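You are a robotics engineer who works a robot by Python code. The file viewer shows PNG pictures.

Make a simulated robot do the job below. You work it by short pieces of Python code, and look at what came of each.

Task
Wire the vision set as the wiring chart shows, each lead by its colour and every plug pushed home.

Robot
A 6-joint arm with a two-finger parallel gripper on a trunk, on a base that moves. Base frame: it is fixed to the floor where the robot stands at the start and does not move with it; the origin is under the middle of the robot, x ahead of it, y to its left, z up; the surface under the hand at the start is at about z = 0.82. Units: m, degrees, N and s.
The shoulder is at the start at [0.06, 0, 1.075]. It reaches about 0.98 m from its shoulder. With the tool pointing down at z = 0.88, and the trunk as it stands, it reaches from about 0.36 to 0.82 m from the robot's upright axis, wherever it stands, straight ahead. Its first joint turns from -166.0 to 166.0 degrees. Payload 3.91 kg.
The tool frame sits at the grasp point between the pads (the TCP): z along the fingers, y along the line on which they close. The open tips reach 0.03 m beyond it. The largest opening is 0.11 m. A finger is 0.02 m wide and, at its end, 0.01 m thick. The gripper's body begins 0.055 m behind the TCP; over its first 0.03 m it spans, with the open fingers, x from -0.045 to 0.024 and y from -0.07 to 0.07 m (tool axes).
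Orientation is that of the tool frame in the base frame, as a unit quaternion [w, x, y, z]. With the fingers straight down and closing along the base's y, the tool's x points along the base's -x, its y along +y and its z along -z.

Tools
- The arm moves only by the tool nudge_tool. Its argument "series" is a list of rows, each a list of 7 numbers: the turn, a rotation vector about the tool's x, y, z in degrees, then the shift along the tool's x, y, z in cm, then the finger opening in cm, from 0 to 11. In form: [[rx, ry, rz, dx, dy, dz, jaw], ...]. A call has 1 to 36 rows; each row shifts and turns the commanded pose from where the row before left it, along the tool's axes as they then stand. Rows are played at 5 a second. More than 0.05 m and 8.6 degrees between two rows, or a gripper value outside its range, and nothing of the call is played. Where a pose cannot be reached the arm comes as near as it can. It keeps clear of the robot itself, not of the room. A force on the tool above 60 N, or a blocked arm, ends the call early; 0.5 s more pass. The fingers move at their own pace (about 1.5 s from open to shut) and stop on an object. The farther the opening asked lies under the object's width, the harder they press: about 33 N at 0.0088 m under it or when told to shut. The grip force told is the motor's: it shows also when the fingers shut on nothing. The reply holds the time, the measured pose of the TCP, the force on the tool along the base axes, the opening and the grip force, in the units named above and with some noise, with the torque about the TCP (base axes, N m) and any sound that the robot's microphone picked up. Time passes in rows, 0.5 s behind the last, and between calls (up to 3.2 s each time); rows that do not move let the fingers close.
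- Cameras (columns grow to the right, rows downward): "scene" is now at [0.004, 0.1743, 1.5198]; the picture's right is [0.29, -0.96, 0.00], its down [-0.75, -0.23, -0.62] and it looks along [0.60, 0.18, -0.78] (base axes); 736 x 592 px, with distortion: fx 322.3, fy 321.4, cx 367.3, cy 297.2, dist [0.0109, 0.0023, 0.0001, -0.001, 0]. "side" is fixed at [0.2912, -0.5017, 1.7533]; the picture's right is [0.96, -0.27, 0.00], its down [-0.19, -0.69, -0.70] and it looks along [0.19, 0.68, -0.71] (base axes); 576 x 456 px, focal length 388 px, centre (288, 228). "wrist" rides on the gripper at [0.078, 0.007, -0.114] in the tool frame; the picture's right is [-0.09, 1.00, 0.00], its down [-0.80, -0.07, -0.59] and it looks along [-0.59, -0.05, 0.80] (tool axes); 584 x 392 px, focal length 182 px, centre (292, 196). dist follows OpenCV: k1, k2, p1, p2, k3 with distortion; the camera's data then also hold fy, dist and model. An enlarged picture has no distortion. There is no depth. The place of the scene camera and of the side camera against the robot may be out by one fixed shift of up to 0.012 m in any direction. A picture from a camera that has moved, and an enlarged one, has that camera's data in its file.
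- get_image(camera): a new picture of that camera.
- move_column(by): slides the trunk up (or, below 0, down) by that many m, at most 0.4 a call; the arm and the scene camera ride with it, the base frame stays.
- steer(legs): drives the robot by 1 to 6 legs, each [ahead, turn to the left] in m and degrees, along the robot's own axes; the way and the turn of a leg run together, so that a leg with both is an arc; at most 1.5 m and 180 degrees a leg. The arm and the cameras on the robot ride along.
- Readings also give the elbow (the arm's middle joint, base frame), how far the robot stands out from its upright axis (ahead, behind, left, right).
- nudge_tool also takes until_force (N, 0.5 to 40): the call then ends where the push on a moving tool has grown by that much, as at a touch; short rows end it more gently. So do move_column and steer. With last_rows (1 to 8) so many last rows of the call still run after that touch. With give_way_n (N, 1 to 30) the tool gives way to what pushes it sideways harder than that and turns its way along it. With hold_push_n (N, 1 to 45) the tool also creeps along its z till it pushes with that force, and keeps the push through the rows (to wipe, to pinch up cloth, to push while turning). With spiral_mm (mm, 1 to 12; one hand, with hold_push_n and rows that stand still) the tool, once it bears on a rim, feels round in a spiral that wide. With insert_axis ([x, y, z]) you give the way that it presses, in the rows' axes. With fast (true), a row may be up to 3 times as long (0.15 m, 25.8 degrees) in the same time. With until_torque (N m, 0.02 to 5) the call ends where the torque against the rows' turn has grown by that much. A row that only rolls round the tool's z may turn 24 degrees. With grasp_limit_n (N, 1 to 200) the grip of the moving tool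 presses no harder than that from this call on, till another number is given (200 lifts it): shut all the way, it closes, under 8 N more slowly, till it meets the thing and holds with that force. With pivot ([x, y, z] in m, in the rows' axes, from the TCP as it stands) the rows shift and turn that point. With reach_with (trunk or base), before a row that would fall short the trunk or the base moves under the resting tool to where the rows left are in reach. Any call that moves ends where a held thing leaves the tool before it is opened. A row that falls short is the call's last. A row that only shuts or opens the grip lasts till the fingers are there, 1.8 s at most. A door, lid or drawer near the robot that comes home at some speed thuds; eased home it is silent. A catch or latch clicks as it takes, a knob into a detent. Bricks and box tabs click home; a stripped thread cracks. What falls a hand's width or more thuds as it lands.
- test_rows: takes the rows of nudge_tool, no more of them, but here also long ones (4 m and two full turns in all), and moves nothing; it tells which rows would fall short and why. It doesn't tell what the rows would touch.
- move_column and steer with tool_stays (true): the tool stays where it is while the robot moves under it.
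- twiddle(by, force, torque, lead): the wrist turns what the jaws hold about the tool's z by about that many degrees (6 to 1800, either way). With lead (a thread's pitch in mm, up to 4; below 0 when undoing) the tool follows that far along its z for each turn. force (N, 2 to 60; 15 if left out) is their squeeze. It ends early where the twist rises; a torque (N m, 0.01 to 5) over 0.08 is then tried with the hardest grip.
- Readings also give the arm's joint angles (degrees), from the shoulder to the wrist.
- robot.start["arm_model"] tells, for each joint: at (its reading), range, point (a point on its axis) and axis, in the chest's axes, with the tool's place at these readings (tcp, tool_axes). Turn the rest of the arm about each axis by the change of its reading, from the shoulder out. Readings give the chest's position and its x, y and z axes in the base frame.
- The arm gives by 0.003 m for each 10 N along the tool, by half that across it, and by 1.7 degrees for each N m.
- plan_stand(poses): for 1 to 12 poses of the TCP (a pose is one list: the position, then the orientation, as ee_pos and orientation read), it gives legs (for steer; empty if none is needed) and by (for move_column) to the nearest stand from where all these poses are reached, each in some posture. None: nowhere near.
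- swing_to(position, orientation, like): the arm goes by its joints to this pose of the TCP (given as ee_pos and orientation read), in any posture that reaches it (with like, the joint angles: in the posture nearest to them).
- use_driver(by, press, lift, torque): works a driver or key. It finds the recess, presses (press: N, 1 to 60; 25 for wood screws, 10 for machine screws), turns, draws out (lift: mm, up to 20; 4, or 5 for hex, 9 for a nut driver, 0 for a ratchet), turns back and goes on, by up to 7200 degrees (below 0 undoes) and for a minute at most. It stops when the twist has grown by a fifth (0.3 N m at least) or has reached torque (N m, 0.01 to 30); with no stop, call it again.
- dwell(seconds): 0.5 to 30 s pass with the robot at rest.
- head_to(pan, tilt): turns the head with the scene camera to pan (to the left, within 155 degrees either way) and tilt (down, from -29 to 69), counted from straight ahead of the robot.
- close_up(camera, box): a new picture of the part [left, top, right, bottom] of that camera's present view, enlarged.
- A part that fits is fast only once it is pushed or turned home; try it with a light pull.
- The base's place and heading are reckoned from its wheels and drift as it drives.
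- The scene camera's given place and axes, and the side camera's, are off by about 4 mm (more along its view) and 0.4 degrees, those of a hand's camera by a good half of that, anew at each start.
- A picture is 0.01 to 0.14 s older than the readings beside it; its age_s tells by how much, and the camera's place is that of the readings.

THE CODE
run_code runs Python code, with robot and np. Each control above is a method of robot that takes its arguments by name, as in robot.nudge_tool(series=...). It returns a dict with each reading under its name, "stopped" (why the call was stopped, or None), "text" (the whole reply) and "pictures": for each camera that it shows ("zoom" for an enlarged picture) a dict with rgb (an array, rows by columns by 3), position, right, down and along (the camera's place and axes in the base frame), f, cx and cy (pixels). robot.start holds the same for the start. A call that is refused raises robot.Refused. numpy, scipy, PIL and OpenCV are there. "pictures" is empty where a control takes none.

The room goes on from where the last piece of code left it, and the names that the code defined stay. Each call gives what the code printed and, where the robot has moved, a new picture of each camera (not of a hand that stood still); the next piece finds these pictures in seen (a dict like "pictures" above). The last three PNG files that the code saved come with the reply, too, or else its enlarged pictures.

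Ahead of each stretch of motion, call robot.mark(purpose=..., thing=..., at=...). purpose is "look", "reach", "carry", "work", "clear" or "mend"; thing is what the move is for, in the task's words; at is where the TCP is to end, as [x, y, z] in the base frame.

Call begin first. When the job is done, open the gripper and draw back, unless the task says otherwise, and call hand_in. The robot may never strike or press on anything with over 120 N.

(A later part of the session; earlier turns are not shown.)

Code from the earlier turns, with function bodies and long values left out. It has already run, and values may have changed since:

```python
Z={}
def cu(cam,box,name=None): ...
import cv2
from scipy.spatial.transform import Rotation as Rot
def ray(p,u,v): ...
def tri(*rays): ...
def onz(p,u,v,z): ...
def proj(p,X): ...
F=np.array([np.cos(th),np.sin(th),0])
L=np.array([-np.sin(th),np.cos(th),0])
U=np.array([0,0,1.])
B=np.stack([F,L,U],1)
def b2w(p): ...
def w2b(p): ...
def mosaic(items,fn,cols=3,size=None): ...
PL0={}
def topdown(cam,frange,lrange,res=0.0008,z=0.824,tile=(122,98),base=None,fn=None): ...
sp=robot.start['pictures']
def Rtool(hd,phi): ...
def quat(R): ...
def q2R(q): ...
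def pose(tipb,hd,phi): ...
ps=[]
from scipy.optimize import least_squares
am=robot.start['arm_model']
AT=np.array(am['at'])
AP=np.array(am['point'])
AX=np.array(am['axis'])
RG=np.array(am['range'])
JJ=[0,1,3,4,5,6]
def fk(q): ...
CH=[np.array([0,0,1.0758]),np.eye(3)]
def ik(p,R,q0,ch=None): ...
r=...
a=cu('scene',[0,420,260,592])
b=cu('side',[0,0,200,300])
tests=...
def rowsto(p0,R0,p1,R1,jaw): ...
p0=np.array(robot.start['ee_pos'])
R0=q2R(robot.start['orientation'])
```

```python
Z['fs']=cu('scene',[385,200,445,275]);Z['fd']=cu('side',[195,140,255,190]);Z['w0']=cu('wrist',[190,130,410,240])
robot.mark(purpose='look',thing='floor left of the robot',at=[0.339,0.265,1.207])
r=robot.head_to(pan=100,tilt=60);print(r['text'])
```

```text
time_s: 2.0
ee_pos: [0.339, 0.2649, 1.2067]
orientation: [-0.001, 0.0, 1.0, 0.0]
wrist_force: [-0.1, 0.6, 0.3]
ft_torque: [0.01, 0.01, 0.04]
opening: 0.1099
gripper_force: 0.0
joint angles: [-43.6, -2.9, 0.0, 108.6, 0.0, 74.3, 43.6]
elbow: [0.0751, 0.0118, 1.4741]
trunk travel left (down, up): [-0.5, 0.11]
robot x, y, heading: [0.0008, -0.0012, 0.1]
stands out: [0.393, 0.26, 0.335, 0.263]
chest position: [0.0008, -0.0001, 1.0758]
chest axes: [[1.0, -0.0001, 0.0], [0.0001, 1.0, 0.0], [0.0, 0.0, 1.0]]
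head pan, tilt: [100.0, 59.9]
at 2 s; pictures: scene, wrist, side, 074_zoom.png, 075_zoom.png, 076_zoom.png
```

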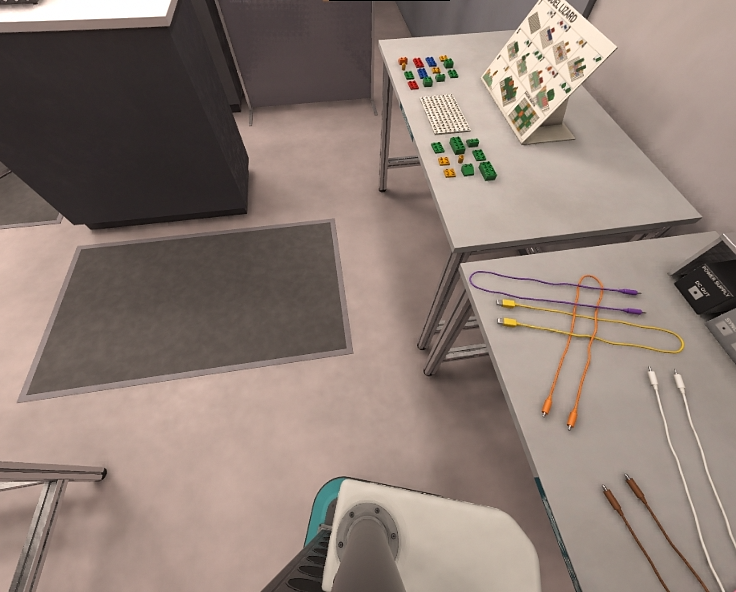

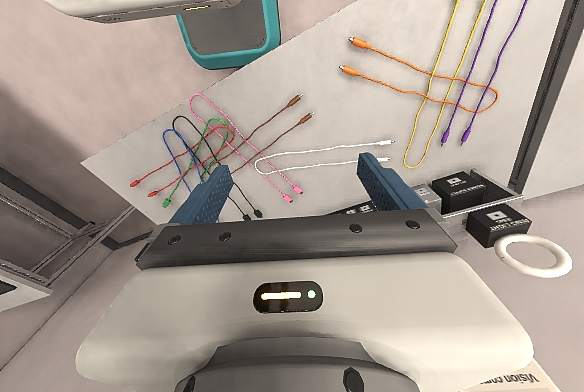

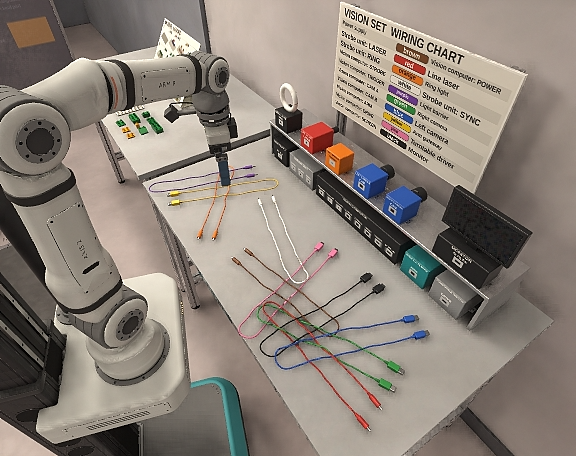

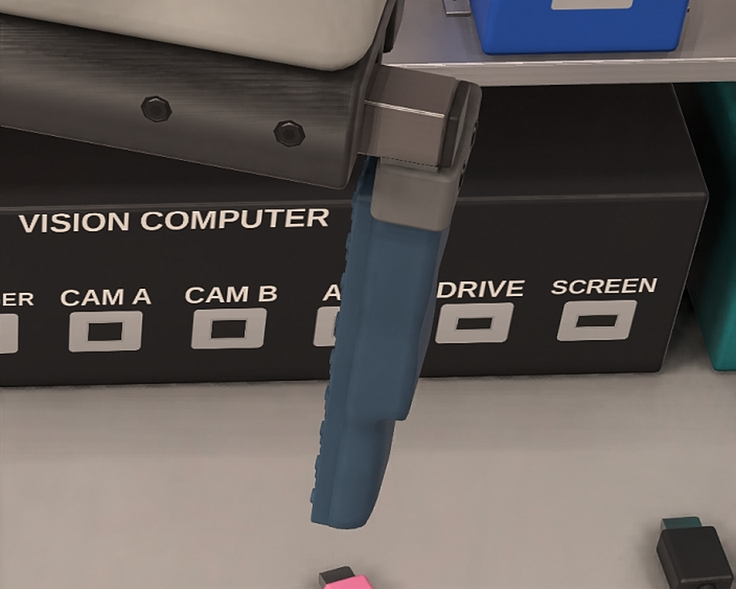

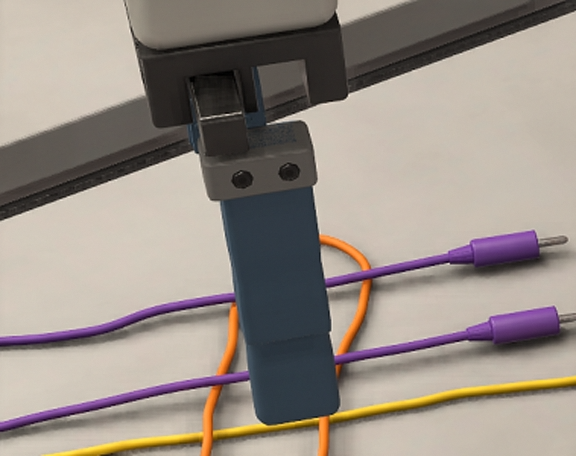

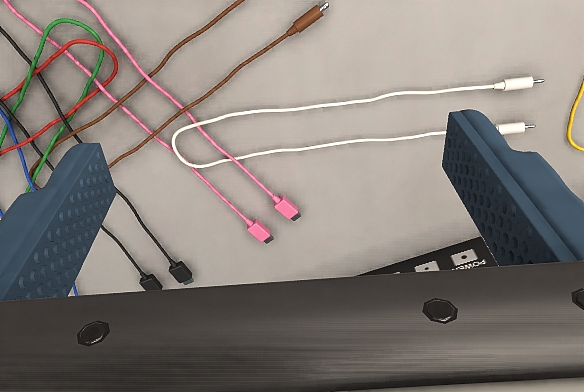

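```python
def miss(p,u,v,X):
    o,d=ray(p,u,v);w=np.array(X)-o;return (w@d)*d-w
print('scene',miss(Z['fs'],312,521,[0.329,0.2099,1.1767]))
print('side',miss(Z['fd'],298,420,[0.339,0.1999,1.1767]))
for k,uv in {'whiteB':(545,81),'whiteA':(535,126),'brownA':(327,4),'pinkA':(298,216),'pinkB':(271,240)}.items():
    X=b2w(PL0[k][0]);print(k,w2b(miss(Z['w0'],*uv,X)),w2b(onz(Z['w0'],*uv,0.826))-PL0[k][0])
print('leg',onz(seen['scene'],104,473,0))
robot.mark(purpose='reach',thing='stand in the middle of the wiring bench',at=[0.245,0.46,1.207])
r=robot.steer(legs=[[0,86],[0.103,0],[0,-67.45]]);print(r['text'])
r=robot.head_to(pan=-3,tilt=42)
```

```text
scene [0.0054 0.0023 0.0055]
side [0.0001 0.0064 0.008 ]
whiteB [-0.0061 -0.0011 -0.0039] [-0.0053 -0.0005 -0.0054]
whiteA [-0.0065 -0.0017 -0.0049] [-0.0062 -0.0016 -0.0053]
brownA [-0.0058 -0.0025 -0.0014] [-0.0043 -0.0024 -0.0075]
pinkA [-0.0076  0.0016 -0.0055] [-0.0063  0.0012 -0.0075]
pinkB [-0.006   0.0019 -0.005 ] [-0.0037  0.0009 -0.0082]
leg [-1.1493  0.0809  0.    ]
time_s: 10.5
ee_pos: [0.2366, 0.4698, 1.2069]
orientation: [0.0, -0.164, 0.986, -0.001]
wrist_force: [0.2, -1.0, 0.1]
ft_torque: [0.0, -0.01, -0.03]
opening: 0.1099
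gripper_force: 0.0
joint angles: [-43.7, -2.9, 0.0, 108.5, -0.1, 74.3, 43.7]
elbow: [0.0676, 0.1438, 1.4744]
trunk travel left (down, up): [-0.5, 0.11]
robot x, y, heading: [0.0005, 0.1076, 19.2]
stands out: [0.393, 0.26, 0.335, 0.263]
chest position: [0.0028, 0.1082, 1.075]
chest axes: [[0.9457, 0.3249, 0.0002], [-0.3249, 0.9457, 0.0002], [-0.0001, -0.0002, 1.0]]
head pan, tilt: [100.0, 59.9]
at 13 s; pictures: scene, wrist, side
```

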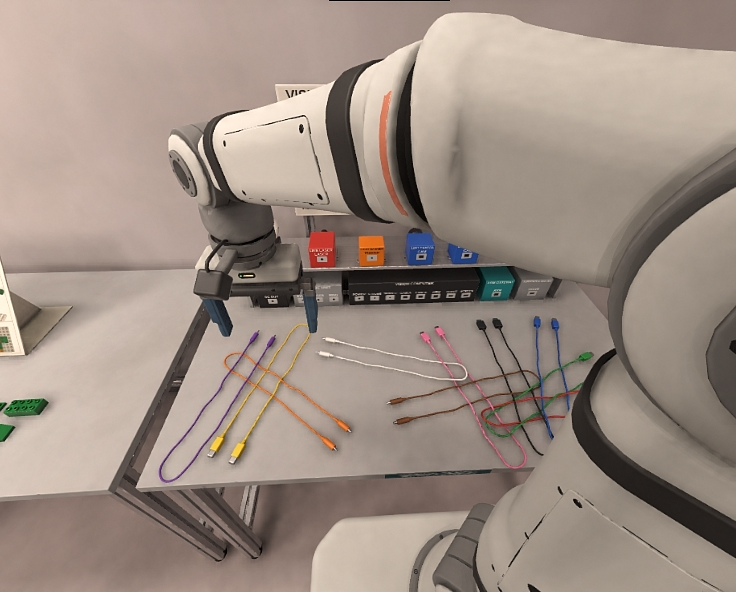

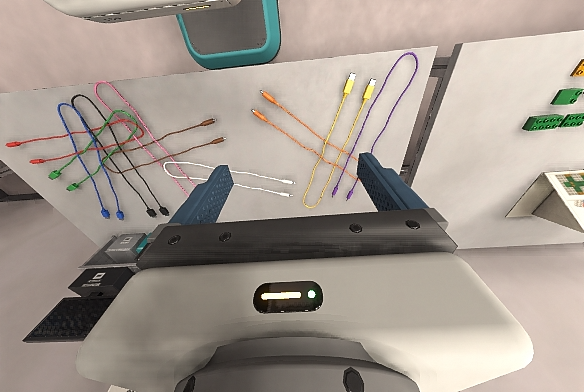

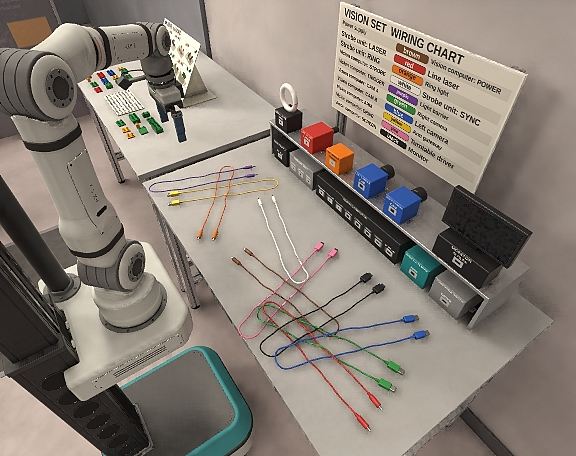

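```python
from scipy.interpolate import BSpline
from scipy.ndimage import gaussian_filter1d
ST={'r':r};LOG=[]
def upd(r):
    ST['r']=r;LOG.append({k:v for k,v in r.items() if k!='pictures'})
    CH[0]=np.array(r['chest position']);CH[1]=np.array(r['chest axes']).T
    return r
upd(r)
def cur():
    r=ST['r'];return np.array(r['ee_pos']),q2R(r['orientation'])
def state(r=None):
    r=r or ST['r'];p=np.array(r['ee_pos']);R=q2R(r['orientation']);Rb=B.T@R
    y=Rb[:,1];hd=np.degrees(np.arctan2(-y[0],y[1]));a=np.array([np.cos(np.radians(hd)),np.sin(np.radians(hd)),0])
    phi=np.degrees(np.arctan2(Rb[:,2]@a,-Rb[2,2]))
    return np.r_[w2b(p+0.03*R[:,2]),hd,phi,r['opening']*100]
def rep(r=None,tag=''):
    r=r or ST['r'];s=state(r);R=B.T@q2R(r['orientation'])
    extra=[l for l in r['text'].split('\n') if l.split(':')[0] not in ('time_s','ee_pos','orientation','wrist_force','ft_torque','opening','gripper_force','joint angles','elbow','trunk travel left (down, up)','robot x, y, heading','stands out','chest position','chest axes','head pan, tilt')]
    print(tag,'tip',s[:3],'hd %.1f phi %.1f roll %.1f jaw %.2f'%(s[3],s[4],np.degrees(R[2,1]),s[5]),'F',np.round(w2b(r['wrist_force']),1),'T',np.round(w2b(r['ft_torque']),2),'grip',r['gripper_force'],'q',np.round(r['joint angles']).astype(int),'|',' '.join(extra))
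def plan(wps,v=0.04,w=7.5,sm=0.9,s0=None,jaw0=None):
    """wps: list of (f,l,z,hd,phi,jaw[,speed]) for the fingertip; corners are rounded"""
    s=state() if s0 is None else np.array(s0,float)
    s=s.copy();s[5]=ST.get('jaw',s[5]) if jaw0 is None else jaw0
    s[3]+=360*np.round((ST.get('hd',s[3])-s[3])/360)
    pts=[s];T=[0]
    for q in wps:
        vv=q[6] if len(q)>6 else v;q=np.array(q[:6],float);d=q-pts[-1]
        T.append(T[-1]+max(np.linalg.norm(d[:3])/vv,np.hypot(d[3],d[4])/w,0.3));pts.append(q)
    pts=np.array(pts);pad=2*sm;dt=0.02
    tt=np.arange(-4*sm,T[-1]+4*sm,dt);X=np.stack([np.interp(tt,T,pts[:,i]) for i in range(6)],1)
    X=gaussian_filter1d(X,sm/dt*0.7,axis=0,mode='nearest',truncate=2.5)
    a,b=-1.2*sm,T[-1]+1.2*sm;n=int(np.ceil(b-a));ts=np.linspace(a,b,n+1)[1:]
    out=np.stack([np.interp(ts,tt,X[:,i]) for i in range(6)],1);out[-1]=pts[-1]
    return out
def torows(path,p0=None,R0=None):
    if p0 is None: p0,R0=cur()
    rows=[]
    for s in path:
        p,R=pose(s[:3],s[3],s[4]);rows.append(rowsto(p0,R0,p,R,min(11,max(0,s[5]))));p0,R0=p,R
    return rows
def checkpath(path,show=False):
    q=np.array(ST['r']['joint angles']);worst=0;step=0;m6=999;mx=np.zeros(7)
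    for s in path:
        q2,e=ik(*pose(s[:3],s[3],s[4]),q);worst=max(worst,e);step=max(step,np.abs(q2-q).max());q=q2;m6=min(m6,abs(q[5]));mx=np.maximum(mx,abs(q))
        if show: print(np.round(s,3),np.round(q),round(e,1))
    print('rows',len(path),'ikerr %.1f maxstep %.0f min|q6| %.0f'%(worst,step,m6),'max',np.round(mx));return worst
def go(wps,tag='',check=True,kw={},**k):
    path=plan(wps,**k)
    if check and checkpath(path)>2: raise Exception('out of reach')
    rows=torows(path)
    for i in range(0,len(rows),36):
        r=upd(robot.nudge_tool(series=rows[i:i+36],**kw))
        if r['stopped']: break
    ST['jaw']=path[-1][5];ST['hd']=path[-1][3];rep(r,tag);return r
def mark(purpose,thing,s):
    robot.mark(purpose=purpose,thing=thing,at=[round(float(x),4) for x in pose(s[:3],s[3],s[4])[0]])
def wz(X,half=49,cam='wrist',name=None):
    """enlarged picture about the bench point X"""
    p=robot.get_image(camera=cam)['pictures'][cam];u,v=proj(p,b2w(X));H,W=p['rgb'].shape[:2];hh=half*H/W
    u=min(max(u,half),W-half);v=min(max(v,hh),H-hh)
    z=cu(cam,[int(round(u-half)),int(round(v-hh)),int(round(u+half)),int(round(v+hh))],name);z['tool']=cur();return z
SH=np.array([-0.006,-0.001,-0.006])
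WV={}
WV['a1']=wz(PL0['whiteA'][0]+SH,110);WV['a2']=wz(PL0['blackA'][0]+SH,110)
mosaic([WV['a1']['rgb'],WV['a2']['rgb']],'a.png',cols=2)
tgt=[0.686,-0.119,0.875,3,30,3.6]
mark('reach','black plug',tgt)
upd(robot.move_column(by=-0.16));rep()
go([(0.60,-0.05,0.95,2,27,4.5),tgt+[0.025]],'pre')
```

```text
tip [0.3737 0.3696 1.0172] hd 0.3 phi -0.0 roll -0.1 jaw 10.99 F [ 0.5 -0.2  0.1] T [ 0.   -0.02  0.01] grip 0.1 q [-44  -3   0 109   0  74  44] | 
rows 20 ikerr 0.0 maxstep 8 min|q6| 31 max [ 43.  25.   0. 120.  28.  74.  50.]
pre tip [ 0.6867 -0.1194  0.8757] hd 3.0 phi 29.8 roll 0.2 jaw 3.66 F [-0.2 -0.7 -0.1] T [ 0.03  0.03 -0.02] grip 0.1 q [ 26  25   0 101  28  31 -50] | joints allow a turn about the tool's z of: [220.0, -120.0]
at 20 s; pictures: scene, wrist, side, a.png
```

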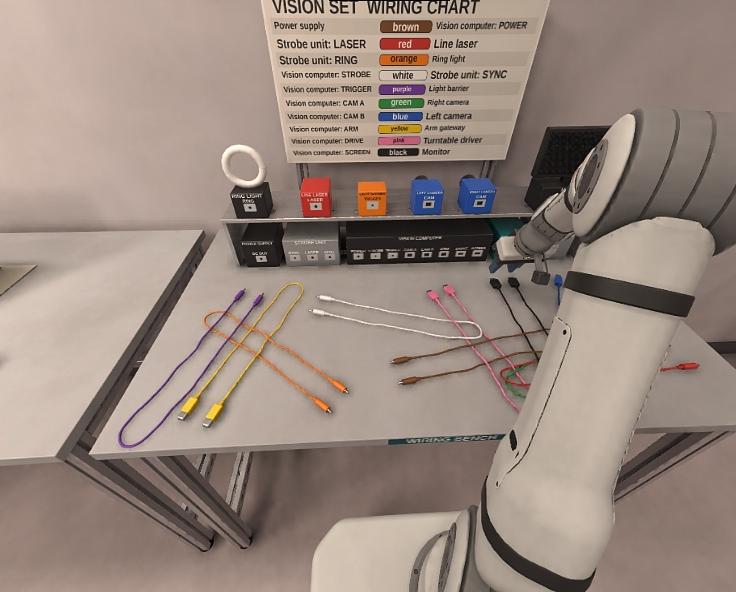

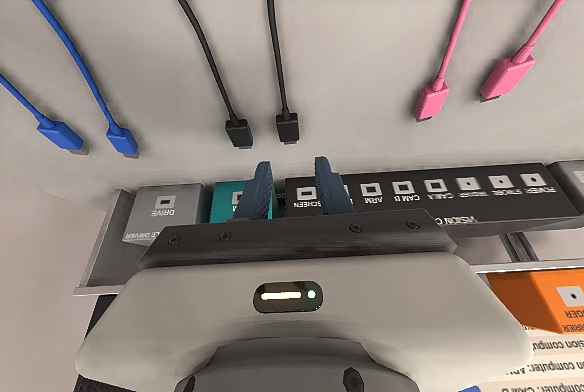

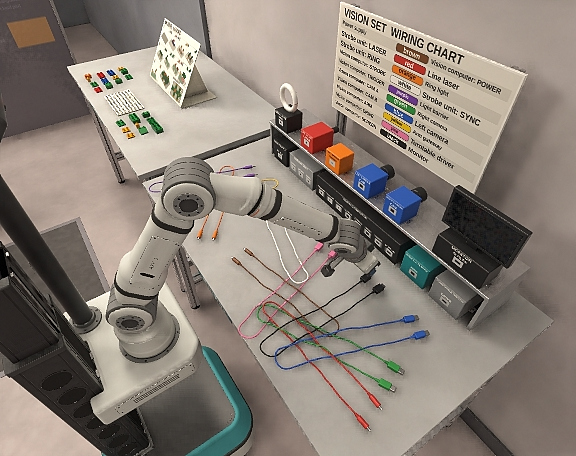

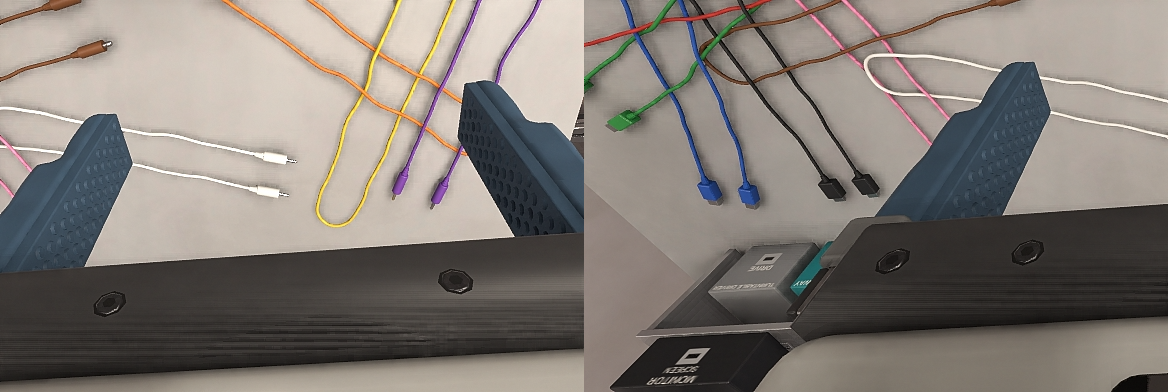

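```python
SM={'PSU':(0.8065,0.5127,0.8551),'SYNC':(0.8065,0.4196,0.8551),'S_LASER':(0.8065,0.3712,0.8551),'S_RING':(0.8065,0.3227,0.8551),
'GATE':(0.8065,-0.1933,0.8551),'TURN':(0.8065,-0.3094,0.8551),'RINGL':(0.809,0.5066,1.0068),'LASERL':(0.809,0.3454,1.0068),'RCAM':(0.809,-0.0675,1.0068),'MON':(0.8095,-0.2942,1.0062)}
for i,k in enumerate(['POWER','STROBE','TRIG','CAMA','CAMB','ARM','DRIVE','SCREEN']): SM[k]=(0.8065,0.2426-0.04833*i,0.8551)
def onf(p,u,v,f):
    o,d=ray(p,u,v);o=w2b(o);d=w2b(d);return o+d*(f-o[0])/d[0]
SM['BARRIER']=tuple(onf(Z['dL'],388.5,287,0.809));SM['LCAM']=tuple(onf(Z['dM'],252,109,0.809))
print(SM['BARRIER'],SM['LCAM'],onf(Z['dL'],272,195,0.809),onf(Z['dM'],381,209,0.809))
SM={k:np.array(v) for k,v in SM.items()}
def rect(p,c,e1,e2,w,h,res):
    """picture of the plane through bench point c; e1 to the right, e2 up"""
    a=(np.arange(int(w/res))+.5)*res-w/2;b=h/2-(np.arange(int(h/res))+.5)*res
    G=(np.array(c)+a[None,:,None]*np.array(e1)+b[:,None,None]*np.array(e2))@B.T
    d=G-p['position'];zz=d@p['along'];u=p['cx']+p['f']*(d@p['right'])/zz-0.5;v=p['cy']+p['f']*(d@p['down'])/zz-0.5
    return cv2.remap(p['rgb'],u.astype('f4'),v.astype('f4'),cv2.INTER_CUBIC)
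def grid(im,res,step=0.005,col=(255,0,0)):
    im=im.copy();h,w=im.shape[:2];s=step/res
    for i in range(-20,21):
        x=int(round(w/2+i*s-.5));y=int(round(h/2+i*s-.5));n=10 if i%2==0 else 5
        cv2.line(im,(x,0),(x,n),col,1);cv2.line(im,(0,y),(n,y),col,1);cv2.line(im,(x,h-1),(x,h-1-n),col,1);cv2.line(im,(w-1,y),(w-1-n,y),col,1)
    cv2.drawMarker(im,(w//2,h//2),col,cv2.MARKER_CROSS,14,1);return im
ims=[]
for k in ['TURN','SCREEN','ARM','CAMB','CAMA','TRIG','STROBE','POWER']:
    z=wz(SM[k]+SH);WV['b'+k]=z;ims.append(grid(rect(z,SM[k]+SH,(0,-1,0),(0,0,1),0.044,0.036,0.00015),0.00015))
mosaic(ims,'a.png',cols=4)
a=wz((0.695,-0.118,0.826),49);WV['bblack']=a;b=wz((0.687,-0.119,0.8757),49);WV['bfing']=b
mosaic([a['rgb'],b['rgb']],'b.png',cols=2)
```

```text
(np.float64(0.809), np.float64(0.2042444167460763), np.float64(1.0084282356203813)) (np.float64(0.809), np.float64(0.06289744912665418), np.float64(1.007538719073115)) [0.809  0.3447 1.0085] [ 0.809  -0.0679  1.009 ]
at 20 s; pictures: a.png, b.png
```

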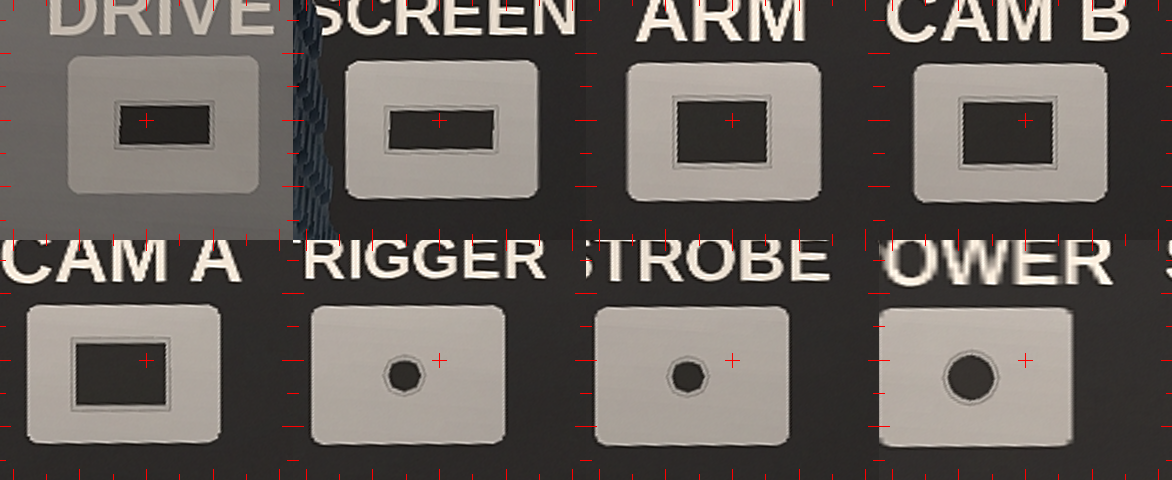

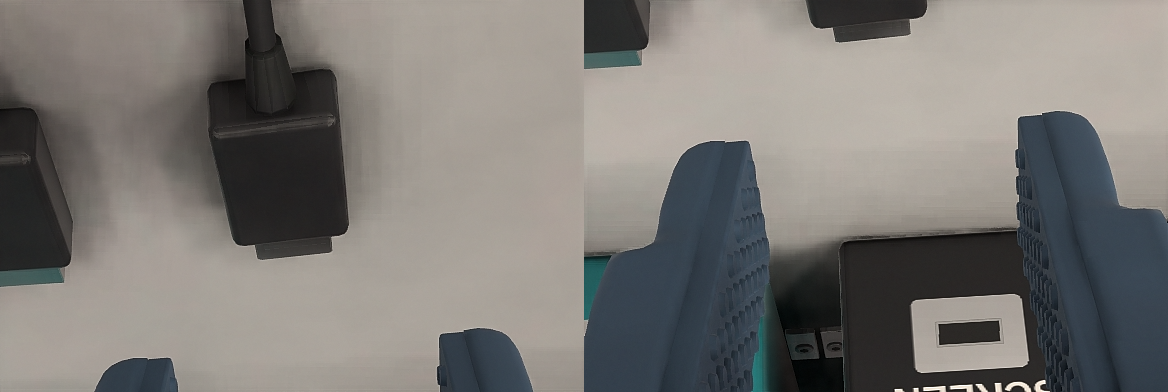

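```python
def findsock(z,c,res=0.00015,w=0.05,h=0.04):
    """returns pixel of the socket's middle in z, by the dark hole inside the light plate"""
    im=rect(z,c,(0,-1,0),(0,0,1),w,h,res);g=cv2.GaussianBlur(im.max(2).astype('f4'),(0,0),1.0)
    H,W=g.shape;sub=g[H//2-50:H//2+50,W//2-70:W//2+70];t=(np.percentile(sub,80)+sub.min())/2
    n,lab,stt,cen=cv2.connectedComponentsWithStats((g<t).astype('u1'));best=None
    for i in range(1,n):
        x,y,ww,hh,ar=stt[i]
        if x==0 or y==0 or x+ww==W or y+hh==H: continue
        if not(0.0035<ww*res<0.018 and 0.0035<hh*res<0.012) or ar<0.68*ww*hh: continue
        d=np.hypot(cen[i][0]-W/2,cen[i][1]-H/2)
        if best is None or d<best[0]: best=(d,i)
    if best is None: return None
    i=best[1];X=np.array(c)+np.array([0,-((cen[i][0]+.5)*res-w/2),h/2-(cen[i][1]+.5)*res])
    return proj(z,b2w(X)),X,(stt[i][2]*res,stt[i][3]*res)
OBS=[]
for k in ['TURN','SCREEN','ARM','CAMB','CAMA','TRIG','STROBE','POWER']:
    o=findsock(WV['b'+k],SM[k]+SH);print(k,o[1]-SM[k],np.round(o[2],4));OBS.append((k,{a:b for a,b in WV['b'+k].items() if a!='rgb'},o[0]))
def intool(z):
    p,R=z['tool'];return R.T@(z['position']-p),R.T@np.stack([z['right'],z['down'],z['along']],1)
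for k in ['a1','bfing']: print(intool(WV[k]))
z=WV['bfing'];p,R=z['tool']
for uv in [(164,141),(434,116),(125,143),(470,112)]:
    o,d=ray(z,*uv);o=R.T@(o-p);d=R.T@d;print(o+d*(0.03-o[2])/d[2])
z=WV['a1'];p,R=z['tool']
for uv in [(116,114),(132,162),(465,81),(458,139)]:
    o,d=ray(z,*uv);o=R.T@(o-p);d=R.T@d;print(o+d*(0.03-o[2])/d[2])
```

```text
TURN [-0.006  -0.0037 -0.0068] [0.0136 0.0058]
SCREEN [-0.006  -0.0013 -0.0075] [0.0158 0.006 ]
ARM [-0.006   0.0006 -0.0078] [0.0135 0.0094]
CAMB [-0.006   0.0017 -0.008 ] [0.0135 0.0094]
CAMA [-0.006   0.0028 -0.0082] [0.0135 0.0094]
TRIG [-0.006   0.0043 -0.0084] [0.0048 0.0046]
STROBE [-0.006   0.0057 -0.0085] [0.0049 0.0046]
POWER [-0.006   0.0072 -0.0087] [0.0069 0.0069]
(array([ 0.0781,  0.0067, -0.115 ]), array([[-0.088 , -0.7985, -0.5955],
       [ 0.9961, -0.0714, -0.0514],
       [-0.0015, -0.5977,  0.8017]]))
(array([ 0.0774,  0.0079, -0.1134]), array([[-0.0898, -0.8002, -0.5931],
       [ 0.9959, -0.0741, -0.0508],
       [-0.0032, -0.5952,  0.8035]]))
[ 0.0104 -0.0171  0.03  ]
[0.0107 0.0218 0.03  ]
[ 0.0106 -0.0228  0.03  ]
[0.0108 0.0269 0.03  ]
[ 0.0095 -0.0563  0.03  ]
[-0.0096 -0.0563  0.03  ]
[0.011  0.0581 0.03  ]
[-0.0104  0.0586  0.03  ]
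at 20 s; pictures: none, as the robot has not moved
```

```python
for i in range(3):
    r=robot.get_image(camera='wrist');p=r['pictures']['wrist'];print([k for k in r.keys()],r.get('ee_pos'),r.get('orientation'),p['position'],p['along'])
print(ST['r']['ee_pos'],ST['r']['orientation'],ST['r']['joint angles'],ST['r']['chest position'],ST['r']['robot x, y, heading'],ST['r']['pictures'].keys())
for k,p in ST['r']['pictures'].items(): print(k,p['position'],p['along'])
print(seen['wrist']['position'],WV['bfing']['position'],WV['bARM']['position'])
a,b=fk(ST['r']['joint angles']);print(CH[0]+CH[1]@a,quat(CH[1]@b))
print(robot.start['pictures']['wrist']['position']-np.array(robot.start['ee_pos']))
```

```text
['stopped', 'text', 'taken', 'pictures'] None None [0.5575 0.0615 0.9618] [ 0.868   0.2896 -0.4034]
['stopped', 'text', 'taken', 'pictures'] None None [0.5575 0.0615 0.9618] [ 0.868   0.2896 -0.4034]
['stopped', 'text', 'taken', 'pictures'] None None [0.5575 0.0615 0.9618] [ 0.868   0.2896 -0.4034]
[0.6752, 0.0997, 0.9017] [0.252, -0.18, 0.95, 0.05] [26.2, 24.8, 0.0, 100.7, 28.1, 31.0, -49.8] [0.0025, 0.1094, 0.9157] [0.0005, 0.1076, 19.2] dict_keys([])
[0.5575 0.0615 0.9618] [0.5575 0.0615 0.9618] [0.5575 0.0615 0.9618]
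[0.6748 0.1007 0.9011] [0.25221519464642755, -0.17856496946852835, 0.9497147349434423, 0.05043777849465064]
[-0.0788  0.0078  0.116 ]
at 20 s; pictures: none, as the robot has not moved
```

```python
def fitrack(obs,show=True):
    def T(x,P): 
        R=Rot.from_rotvec(np.radians([x[4],0,x[3]])).as_matrix();c=np.array([0.8065,0.1,0.855]);return (np.array(P)-c)@R.T+c+x[:3]
    def res(x):
        o=[]
        for k,z,uv in obs:
            X=b2w(T(x,SM[k]));o+=list((proj(z,X)-uv)/z['f']*((X-z['position'])@z['along'])/0.0004)
        return np.r_[o,x[4]/0.4]
    s=least_squares(res,np.r_[SH,0,0]);
    if show: print(s.x,np.round(s.fun*0.4,2))
    return s.x,lambda P:T(s.x,P)
xr,TM=fitrack(OBS)
SB={k:TM(v) for k,v in SM.items()}
for k in ['SCREEN','DRIVE','TURN','POWER']: print(k,SB[k])
print('pred black',TM(PL0['blackA'][0]),TM(PL0['blackA'][1]))
z=WV['bblack']
for zz in [0.829,0.831,0.833]:
    P=[w2b(onz(z,*uv,zz)) for uv in [(212,128),(341,116),(235,245),(348,235)]];print(zz,np.round(P,4).tolist())
for zz in [0.819,0.820,0.821]:
    P=[w2b(onz(z,*uv,zz)) for uv in [(208,83),(336,69)]];print(zz,np.round(P,4).tolist())
z=WV['bfing']
print('device foot',[onf(z,*uv,SB['SCREEN'][0]) for uv in [(262,241),(430,229)]])
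```

```text
[-0.0112 -0.0016 -0.0058  0.3468 -0.037 ] [-0.    0.01  0.02 -0.   -0.03 -0.03 -0.01 -0.01  0.05  0.   -0.05  0.02 -0.02  0.02  0.03 -0.01 -0.04]
SCREEN [ 0.7965 -0.0973  0.8494]
DRIVE [ 0.7962 -0.049   0.8494]
TURN [ 0.7978 -0.311   0.8496]
POWER [0.7944 0.241  0.8492]
pred black [ 0.7095 -0.118   0.8274] [ 0.663  -0.121   0.8265]
0.829 [[0.6763, -0.1299, 0.829], [0.6753, -0.1094, 0.829], [0.7039, -0.1286, 0.829], [0.703, -0.108, 0.829]]
0.831 [[0.6743, -0.1297, 0.831], [0.6734, -0.1096, 0.831], [0.7016, -0.1284, 0.831], [0.7006, -0.1082, 0.831]]
0.833 [[0.6724, -0.1296, 0.833], [0.6715, -0.1097, 0.833], [0.6992, -0.1283, 0.833], [0.6983, -0.1083, 0.833]]
0.819 [[0.6765, -0.1304, 0.819], [0.6752, -0.1096, 0.819]]
0.82 [[0.6756, -0.1303, 0.82], [0.6743, -0.1097, 0.82]]
0.821 [[0.6747, -0.1302, 0.821], [0.6734, -0.1097, 0.821]]
device foot [array([ 0.7965, -0.1273,  0.8211]), array([ 0.7965, -0.0831,  0.8204])]
at 20 s; pictures: none, as the robot has not moved
```

```python
st0=robot.start;z0=dict(st0['pictures']['wrist']);z0['tool']=(np.array(st0['ee_pos']),q2R(st0['orientation']))
ms=[intool(z) for z in (z0,WV['a1'],WV['bfing'])]
MP=np.mean([m[0] for m in ms],0);MR=Rot.from_matrix([m[1] for m in ms]).mean().as_matrix();print(MP,MR)
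def camtool(z):
    Rc=np.stack([z['right'],z['down'],z['along']],1);u,s,vt=np.linalg.svd(Rc);R=u@vt@MR.T;return z['position']-R@MP,R
def toolray(z,u,v):
    p,R=camtool(z);o,d=ray(z,u,v);return R.T@(o-p),R.T@d
ys=[]
for uv in [(164,141),(434,116)]:
    o,d=toolray(WV['bfing'],*uv);ys.append(o+d*(0.03-o[2])/d[2])
print(ys);MP[1]-=np.mean(ys,0)[1];print(MP)
def upd(r):
    r=dict(r);z=r['pictures'].get('wrist') or robot.get_image(camera='wrist')['pictures']['wrist']
    p,R=camtool(z);r['raw']=(r['ee_pos'],r['orientation']);r['ee_pos']=p;r['orientation']=quat(R)
    ST['r']=r;LOG.append({k:v for k,v in r.items() if k!='pictures'})
    CH[0]=np.array(r['chest position']);CH[1]=np.array(r['chest axes']).T
    return r
upd(ST['r']);rep()
g=[0.6885,-0.1191,0.8285,2.8,30,3.6]
mark('reach','black plug',g)
go([g],'down',v=0.02);print('raw-cam',w2b(ST['r']['raw'][0]-ST['r']['ee_pos']))
def line(d,n,jaw=None,**kw):
    """n equal rows along the bench vector d"""
    p,R=cur();j=ST['jaw'] if jaw is None else jaw;ST['jaw']=j
    return upd(robot.nudge_tool(series=[[0,0,0,*[float(x) for x in R.T@b2w(d)*100/n],float(j)]]*n,**kw))
line((0,0,-0.006),10,until_force=2.5);rep();print('raw-cam',w2b(ST['r']['raw'][0]-ST['r']['ee_pos']))
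z=wz(state()[:3],49);mosaic([z['rgb']],'a.png')
```

```text
[ 0.0782  0.0075 -0.1148] [[-0.0892 -0.7993 -0.5942]
 [ 0.996  -0.0729 -0.0516]
 [-0.0021 -0.5965  0.8026]]
[array([ 0.0102, -0.0179,  0.03  ]), array([0.0106, 0.0214, 0.03  ])]
[ 0.0782  0.0058 -0.1148]
 tip [ 0.6878 -0.117   0.8747] hd 3.0 phi 29.7 roll 0.3 jaw 3.66 F [-0.2 -0.7 -0.1] T [ 0.03  0.03 -0.02] grip 0.1 q [ 26  25   0 101  28  31 -50] | joints allow a turn about the tool's z of: [220.0, -120.0]
rows 5 ikerr 0.0 maxstep 3 min|q6| 25 max [ 26.  29.   0. 103.  34.  30.  56.]
down tip [ 0.6898 -0.1212  0.8293] hd 2.9 phi 30.2 roll -0.3 jaw 3.66 F [ 0.1 -0.3 -0.1] T [-0.03  0.02  0.01] grip 0.0 q [ 26  28   0 104  34  25 -57] | joints allow a turn about the tool's z of: [230.0, -110.0]
raw-cam [-0.0026  0.0005 -0.0003]
 tip [ 0.6888 -0.1193  0.826 ] hd 2.9 phi 30.2 roll -0.3 jaw 3.66 F [ 0.3 -0.3  0.8] T [0. 0. 0.] grip 0.1 q [ 26  29   0 104  35  25 -58] | joints allow a turn about the tool's z of: [230.0, -110.0] stopped in row 10: the force on the tool changed by as much as was asked; the commanded pose now lies on the row's line, as far along as the tool got
raw-cam [-0.0011 -0.0016 -0.0013]
at 24 s; pictures: scene, wrist, side, a.png
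```

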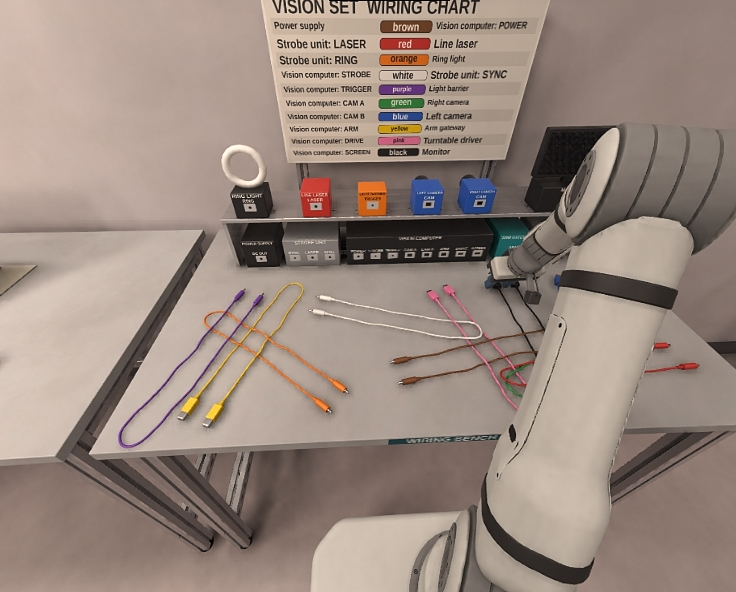

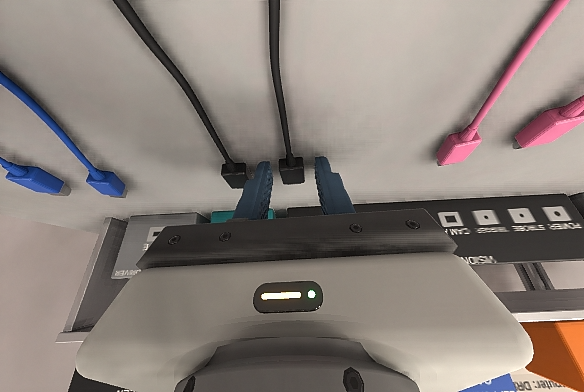

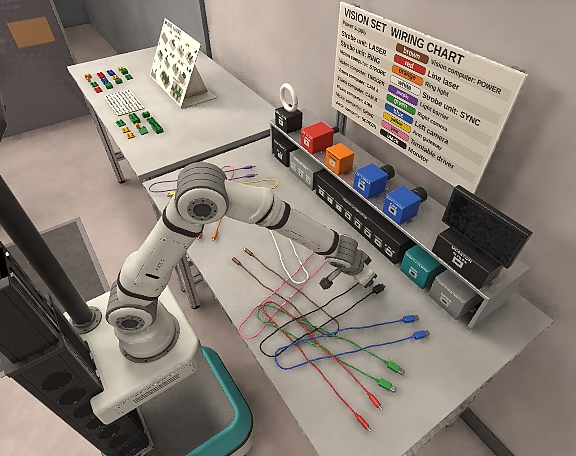

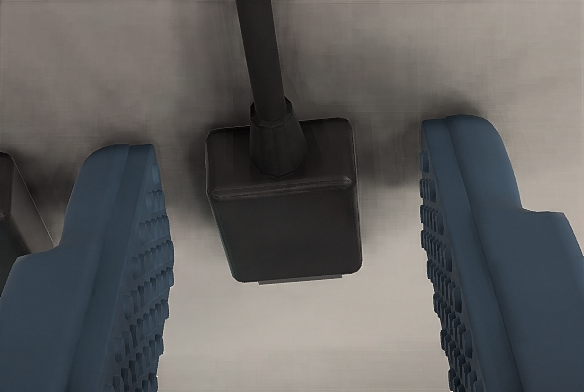

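```python
CMD={'p':np.array(ST['r']['raw'][0])*0.7+ST['r']['ee_pos']*0.3,'R':Rtool(2.8,30)}
MS=list(ms)
def cur(): return CMD['p'].copy(),CMD['R'].copy()
def st_of(p,R,jaw):
    Rb=B.T@R;y=Rb[:,1];hd=np.degrees(np.arctan2(-y[0],y[1]));a=np.array([np.cos(np.radians(hd)),np.sin(np.radians(hd)),0])
    return np.r_[w2b(p+0.03*R[:,2]),hd,np.degrees(np.arctan2(Rb[:,2]@a,-Rb[2,2])),jaw]
def state(): return st_of(*cur(),ST['jaw'])
def meas(r=None):
    r=r or ST['r'];return st_of(np.array(r['ee_pos']),q2R(r['orientation']),r['opening']*100)
def upd(r):
    ST['r']=r;z=dict(r['pictures'].get('wrist') or robot.get_image(camera='wrist')['pictures']['wrist'])
    z['tool']=(np.array(r['ee_pos']),q2R(r['orientation']));MS.append(intool(z));ST['cam']=camtool(z)
    LOG.append({k:v for k,v in r.items() if k!='pictures'})
    CH[0]=np.array(r['chest position']);CH[1]=np.array(r['chest axes']).T
    return r
SKIP=('time_s','ee_pos','orientation','wrist_force','ft_torque','opening','gripper_force','joint angles','elbow','trunk travel left (down, up)','robot x, y, heading','stands out','chest position','chest axes','head pan, tilt',"joints allow a turn about the tool's z of")
def rep(r=None,tag=''):
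    r=r or ST['r'];s=state();m=meas(r);c=st_of(*ST['cam'],0)
    extra=[l.split('; the commanded')[0] for l in r['text'].split('\n') if l.split(':')[0] not in SKIP]
    print(tag,'cmd',s[:3],'hd %.1f phi %.1f'%tuple(s[3:5]),'| raw',np.round((m-s)[:3]*1e3,1),np.round((m-s)[3:5],1),'cam',np.round((c-s)[:3]*1e3,1),'jaw %.2f'%m[5],'F',np.round(w2b(r['wrist_force']),1),'T',np.round(w2b(r['ft_torque']),2),'grip',r['gripper_force'],'|',' '.join(extra))
def play(rows,**kw):
    p,R=cur();P=[(p,R)]
    for w in rows:
        p=p+R@np.array(w[3:6])/100;R=R@Rot.from_rotvec(w[:3],degrees=True).as_matrix();P.append((p,R))
    r=upd(robot.nudge_tool(series=rows,**kw));ST['jaw']=rows[-1][6]
    m=np.array(r['ee_pos'])*0.75+ST['cam'][0]*0.25
    if 'hold_push_n' in kw or 'give_way_n' in kw: CMD['p']=m
    elif r['stopped']:
        best=None
        for (a,Ra),(b,Rb) in zip(P,P[1:]):
            d=b-a;t=np.clip((m-a)@d/max(d@d,1e-12),0,1);x=a+t*d;e=np.linalg.norm(x-m)
            if best is None or e<best[0]: best=(e,x,Ra@Rot.from_rotvec(t*Rot.from_matrix(Ra.T@Rb).as_rotvec()).as_matrix())
        CMD['p'],CMD['R']=(best[1],best[2]) if best[0]<0.003 else (m,q2R(r['orientation']))
    else: CMD['p'],CMD['R']=P[-1]
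    return r
def go(wps,tag='',check=True,kw={},pre=[],**k):
    path=plan(wps,**k)
    if check and checkpath(path)>2: raise Exception('out of reach')
    rows=list(pre)+torows(path)
    for i in range(0,len(rows),36):
        r=play(rows[i:i+36],**kw)
        if r['stopped']: break
    ST['hd']=path[-1][3];rep(r,tag);return r
def lrows(d,n,jaw=None):
    p,R=cur();j=ST['jaw'] if jaw is None else jaw
    return [[0,0,0,*[float(x) for x in R.T@b2w(d)*100/n],float(j)] for _ in range(n)]
def wz(X,half=49,cam='wrist',name=None):
    p=dict(robot.get_image(camera=cam)['pictures'][cam])
    def fix(z):
        if cam=='wrist':
            t,R=cur();z['position']=t+R@MP;A=R@MR;z['right'],z['down'],z['along']=A.T;z['tool']=(t,R)
        return z
    fix(p);u,v=proj(p,b2w(X));H,W=p['rgb'].shape[:2];hh=half*H/W
    u=min(max(u,half),W-half);v=min(max(v,hh),H-hh)
    return fix(dict(cu(cam,[int(round(u-half)),int(round(v-hh)),int(round(u+half)),int(round(v+hh))])))
s=state();print(s)
mark('reach','black plug',s)
play(lrows((0,0,0.0004),1,0)+lrows((0,0,0),1,0)*3);rep(tag='grip')
G0=state();WV['g1']=wz(G0[:3]+[0.004,0,0])
t=[0.7635,-0.0973,G0[2]+0.0235,0.35,30,0]
mark('carry','black plug to Vision computer SCREEN',t)
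go([(G0[0]+0.005,G0[1],G0[2]+0.02,2.8,30,0),t],'carry',v=0.02)
WV['p1']=wz(np.array(t[:3])+[0.012,0,0]);mosaic([WV['g1']['rgb'],WV['p1']['rgb']],'a.png',cols=2)
```

```text
[ 0.688  -0.1204  0.8251  2.8    30.      3.6   ]
grip cmd [ 0.688  -0.1204  0.8255] hd 2.8 phi 30.0 | raw [-0.2 -0.5 -0.7] [0.1 0.3] cam [0.9 1.2 0.4] jaw 2.00 F [-0.1  0.4  1.1] T [ 0.03 -0.    0.  ] grip 33.0 | mean force: [-0.14, 0.46, 0.41]
rows 7 ikerr 0.0 maxstep 5 min|q6| 26 max [ 26.  34.   0. 103.  34.  30.  56.]
carry cmd [ 0.7635 -0.0973  0.849 ] hd 0.3 phi 30.0 | raw [-1.1  0.9 -1.5] [0.4 0.4] cam [-0.1  0.8 -0.6] jaw 2.00 F [ 0.1 -0.8  0.6] T [ 0.01 -0.01  0.03] grip 33.2 |
at 27 s; pictures: scene, wrist, side, a.png
```

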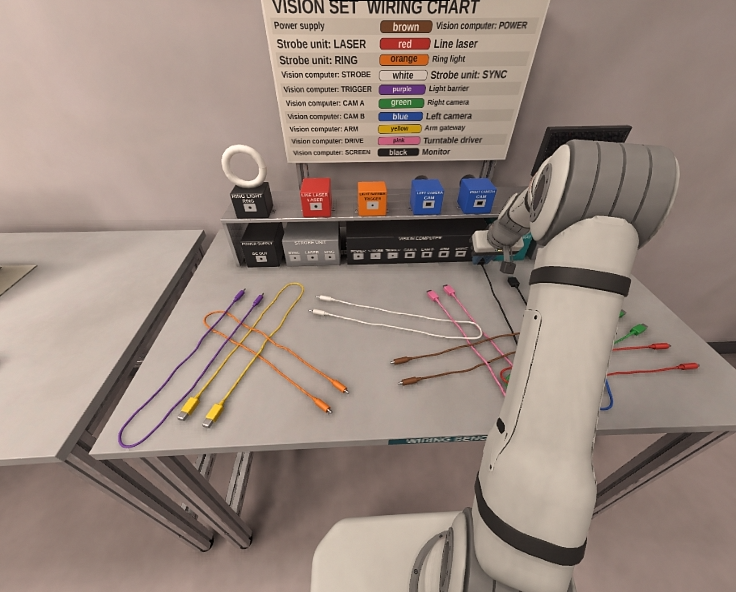

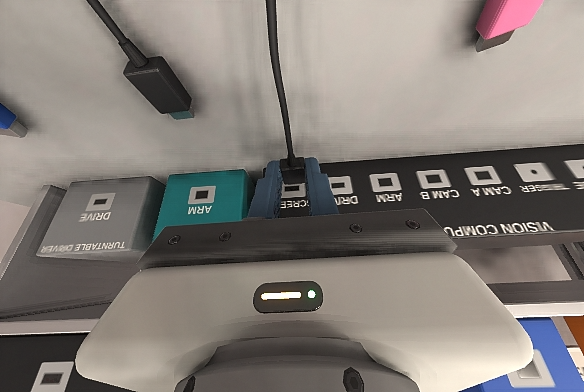

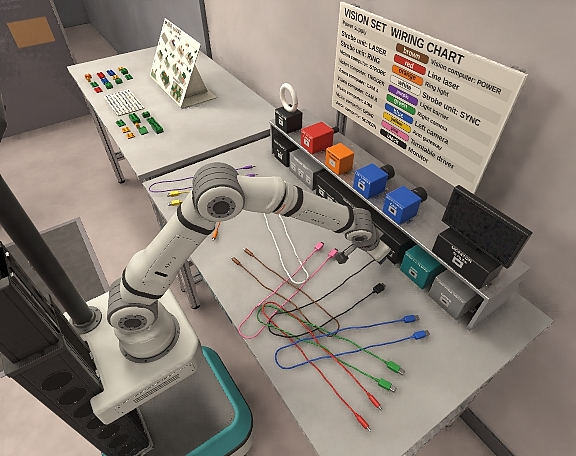

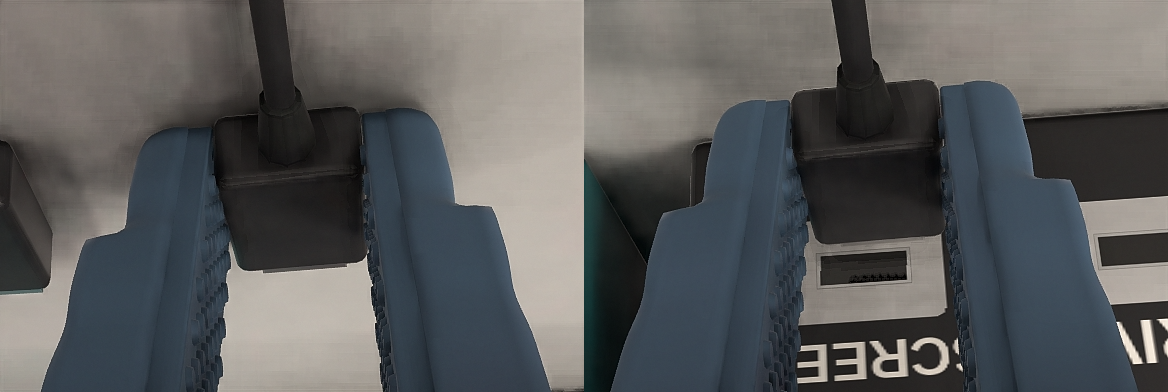

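```python
LOWK=['PSU','SYNC','S_LASER','S_RING','POWER','STROBE','TRIG','CAMA','CAMB','ARM','DRIVE','SCREEN','GATE','TURN'];UPK=['RINGL','LASERL','BARRIER','LCAM','RCAM','MON']
DONE=[]
def seerack(keys,show=True):
    obs=[];p=wz(state()[:3],292)
    for k in keys:
        u,v=proj(p,b2w(SB[k]))
        if not(15<u<569 and 10<v<382) or (b2w(SB[k])-p['position'])@p['along']<0: continue
        z=wz(SB[k]);o=findsock(z,SB[k],w=0.04,h=0.03)
        if o is None: continue
        obs.append((k,{a:b for a,b in z.items() if a!='rgb'},o[0]))
        if show: print(' ',k,np.round((o[1]-SB[k])[1:]*1e3,1),np.round(np.array(o[2])*1e3,1))
    return obs
o=seerack(LOWK+UPK);x,T=fitrack(o);print(T(SM['SCREEN']))
def tp(z,u,v,zz): return w2b(onz(z,u,v,zz))
z=WV['g1']
for zz in [0.8195,0.8205]: 
    a,b=tp(z,214,119,zz),tp(z,358,107,zz);print('rear bottom',a,b,np.linalg.norm(a-b))
for zz in [0.831,0.832,0.833]: 
    a,b=tp(z,219,182,zz),tp(z,361,171,zz);c,d=tp(z,237,271,zz),tp(z,366,261,zz);print('top',a,b,np.linalg.norm(a-b),c,d,np.linalg.norm(c-d))
for zz in [0.8275,0.8285]: 
    a,b=tp(z,263,273,zz),tp(z,346,266,zz);print('tip',a,b,np.linalg.norm(a-b),(a+b)/2)
print(np.mean([m[0] for m in MS],0),np.std([m[0] for m in MS],0))
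```

```text
TRIG [-5.2  3.9] [4.6 4.5]
  CAMA [-4.5  3.6] [13.   9.1]
  CAMB [-4.   3.2] [13.2  9.1]
  ARM [-3.6  2.9] [13.2  9.1]
  DRIVE [-3.5  2.5] [13.5  5.8]
  SCREEN [-3.5  2.1] [15.4  5.7]
  GATE [-4.2  1.4] [13.4  9.3]
  TURN [-5.8  0.4] [13.6  6. ]
  MON [-5.2  1.8] [15.6  5.8]
[-0.0102 -0.0051 -0.0027  0.0191  0.2209] [ 0.03 -0.04 -0.04 -0.09 -0.08 -0.04 -0.1  -0.05  0.   -0.   -0.02  0.05  0.26  0.04  0.42  0.1  -0.47  0.04  0.22]
[ 0.7963 -0.1008  0.8516]
rear bottom [ 0.6789 -0.1313  0.8195] [ 0.6779 -0.1104  0.8195] 0.02098201954062005
rear bottom [ 0.6775 -0.1312  0.8205] [ 0.6765 -0.1105  0.8205] 0.020754666104155106
top [ 0.6776 -0.1307  0.831 ] [ 0.6768 -0.1108  0.831 ] 0.01993171768389099 [ 0.7052 -0.1301  0.831 ] [ 0.7041 -0.109   0.831 ] 0.02112689240589011
top [ 0.676  -0.1306  0.832 ] [ 0.6752 -0.1109  0.832 ] 0.01968500171236238 [ 0.7032 -0.13    0.832 ] [ 0.7022 -0.1092  0.832 ] 0.020865382491493136
top [ 0.6744 -0.1305  0.833 ] [ 0.6736 -0.1111  0.833 ] 0.019438285740833762 [ 0.7013 -0.1299  0.833 ] [ 0.7002 -0.1093  0.833 ] 0.020603872577096206
tip [ 0.7133 -0.1261  0.8275] [ 0.7123 -0.1118  0.8275] 0.014291886103542213 [ 0.7128 -0.119   0.8275]
tip [ 0.7113 -0.126   0.8285] [ 0.7104 -0.112   0.8285] 0.014122326177882963 [ 0.7108 -0.119   0.8285]
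[ 0.0775  0.0072 -0.115 ] [0.001  0.0006 0.0008]
at 27 s; pictures: 148_zoom.png, 150_zoom.png, 152_zoom.png
```

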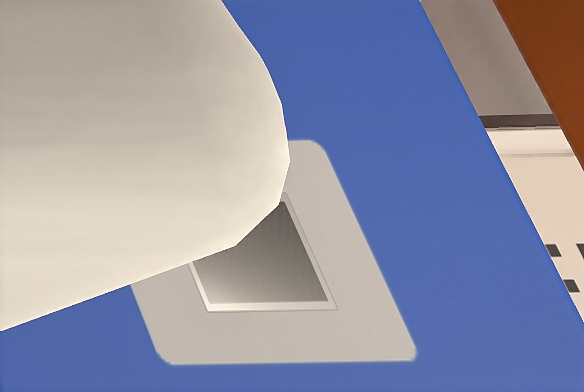

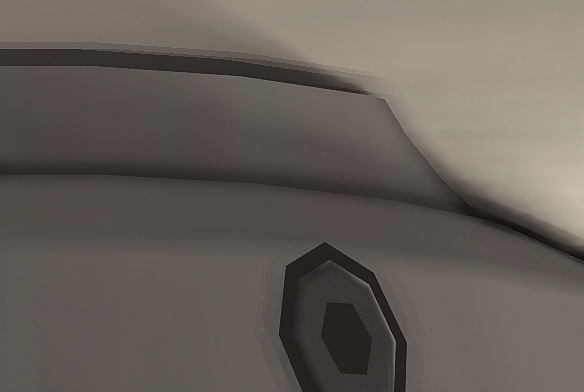

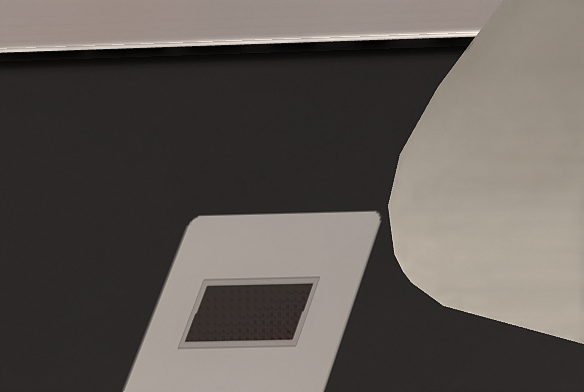

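```python
from PIL import ImageDraw
_cu=cu
t=[0.7695,-0.1011,0.8511,0.0,30,0]
mark('work','black plug into Vision computer SCREEN',[0.782]+t[1:])
p0,R0=cur();p1,R1=pose(t[:3],t[3],t[4])
rows=torows(plan([t],v=0.004,sm=0.3))
d=[float(x) for x in R1.T@F*0.1]
rows+=[[0,0,0,*d,0]]*17
play(rows,until_force=14);rep(tag='push');print(ST['r']['text'].split('\n')[-3:])
WV['p2']=wz(state()[:3]+[0.008,0,0]);mosaic([WV['p2']['rgb'],wz(SM['SCREEN']+[-0.01,0,0],40,'side')['rgb']],'a.png',cols=2)
```

```text
push cmd [ 0.7865 -0.1011  0.8511] hd -0.0 phi 30.0 | raw [-5.8 -0.2 -0. ] [ 0.2 -0.6] cam [-4.1  0.9  0.3] jaw 2.00 F [-13.8   1.6  -3.6] T [ 0.01  0.45 -0.03] grip 32.5 | heard: snap
['chest axes: [[0.9457, 0.3249, 0.0006], [-0.3249, 0.9457, 0.0], [-0.0005, -0.0001, 1.0]]', 'head pan, tilt: [-3.0, 42.0]', 'heard: snap']
at 31 s; pictures: scene, wrist, side, a.png
```

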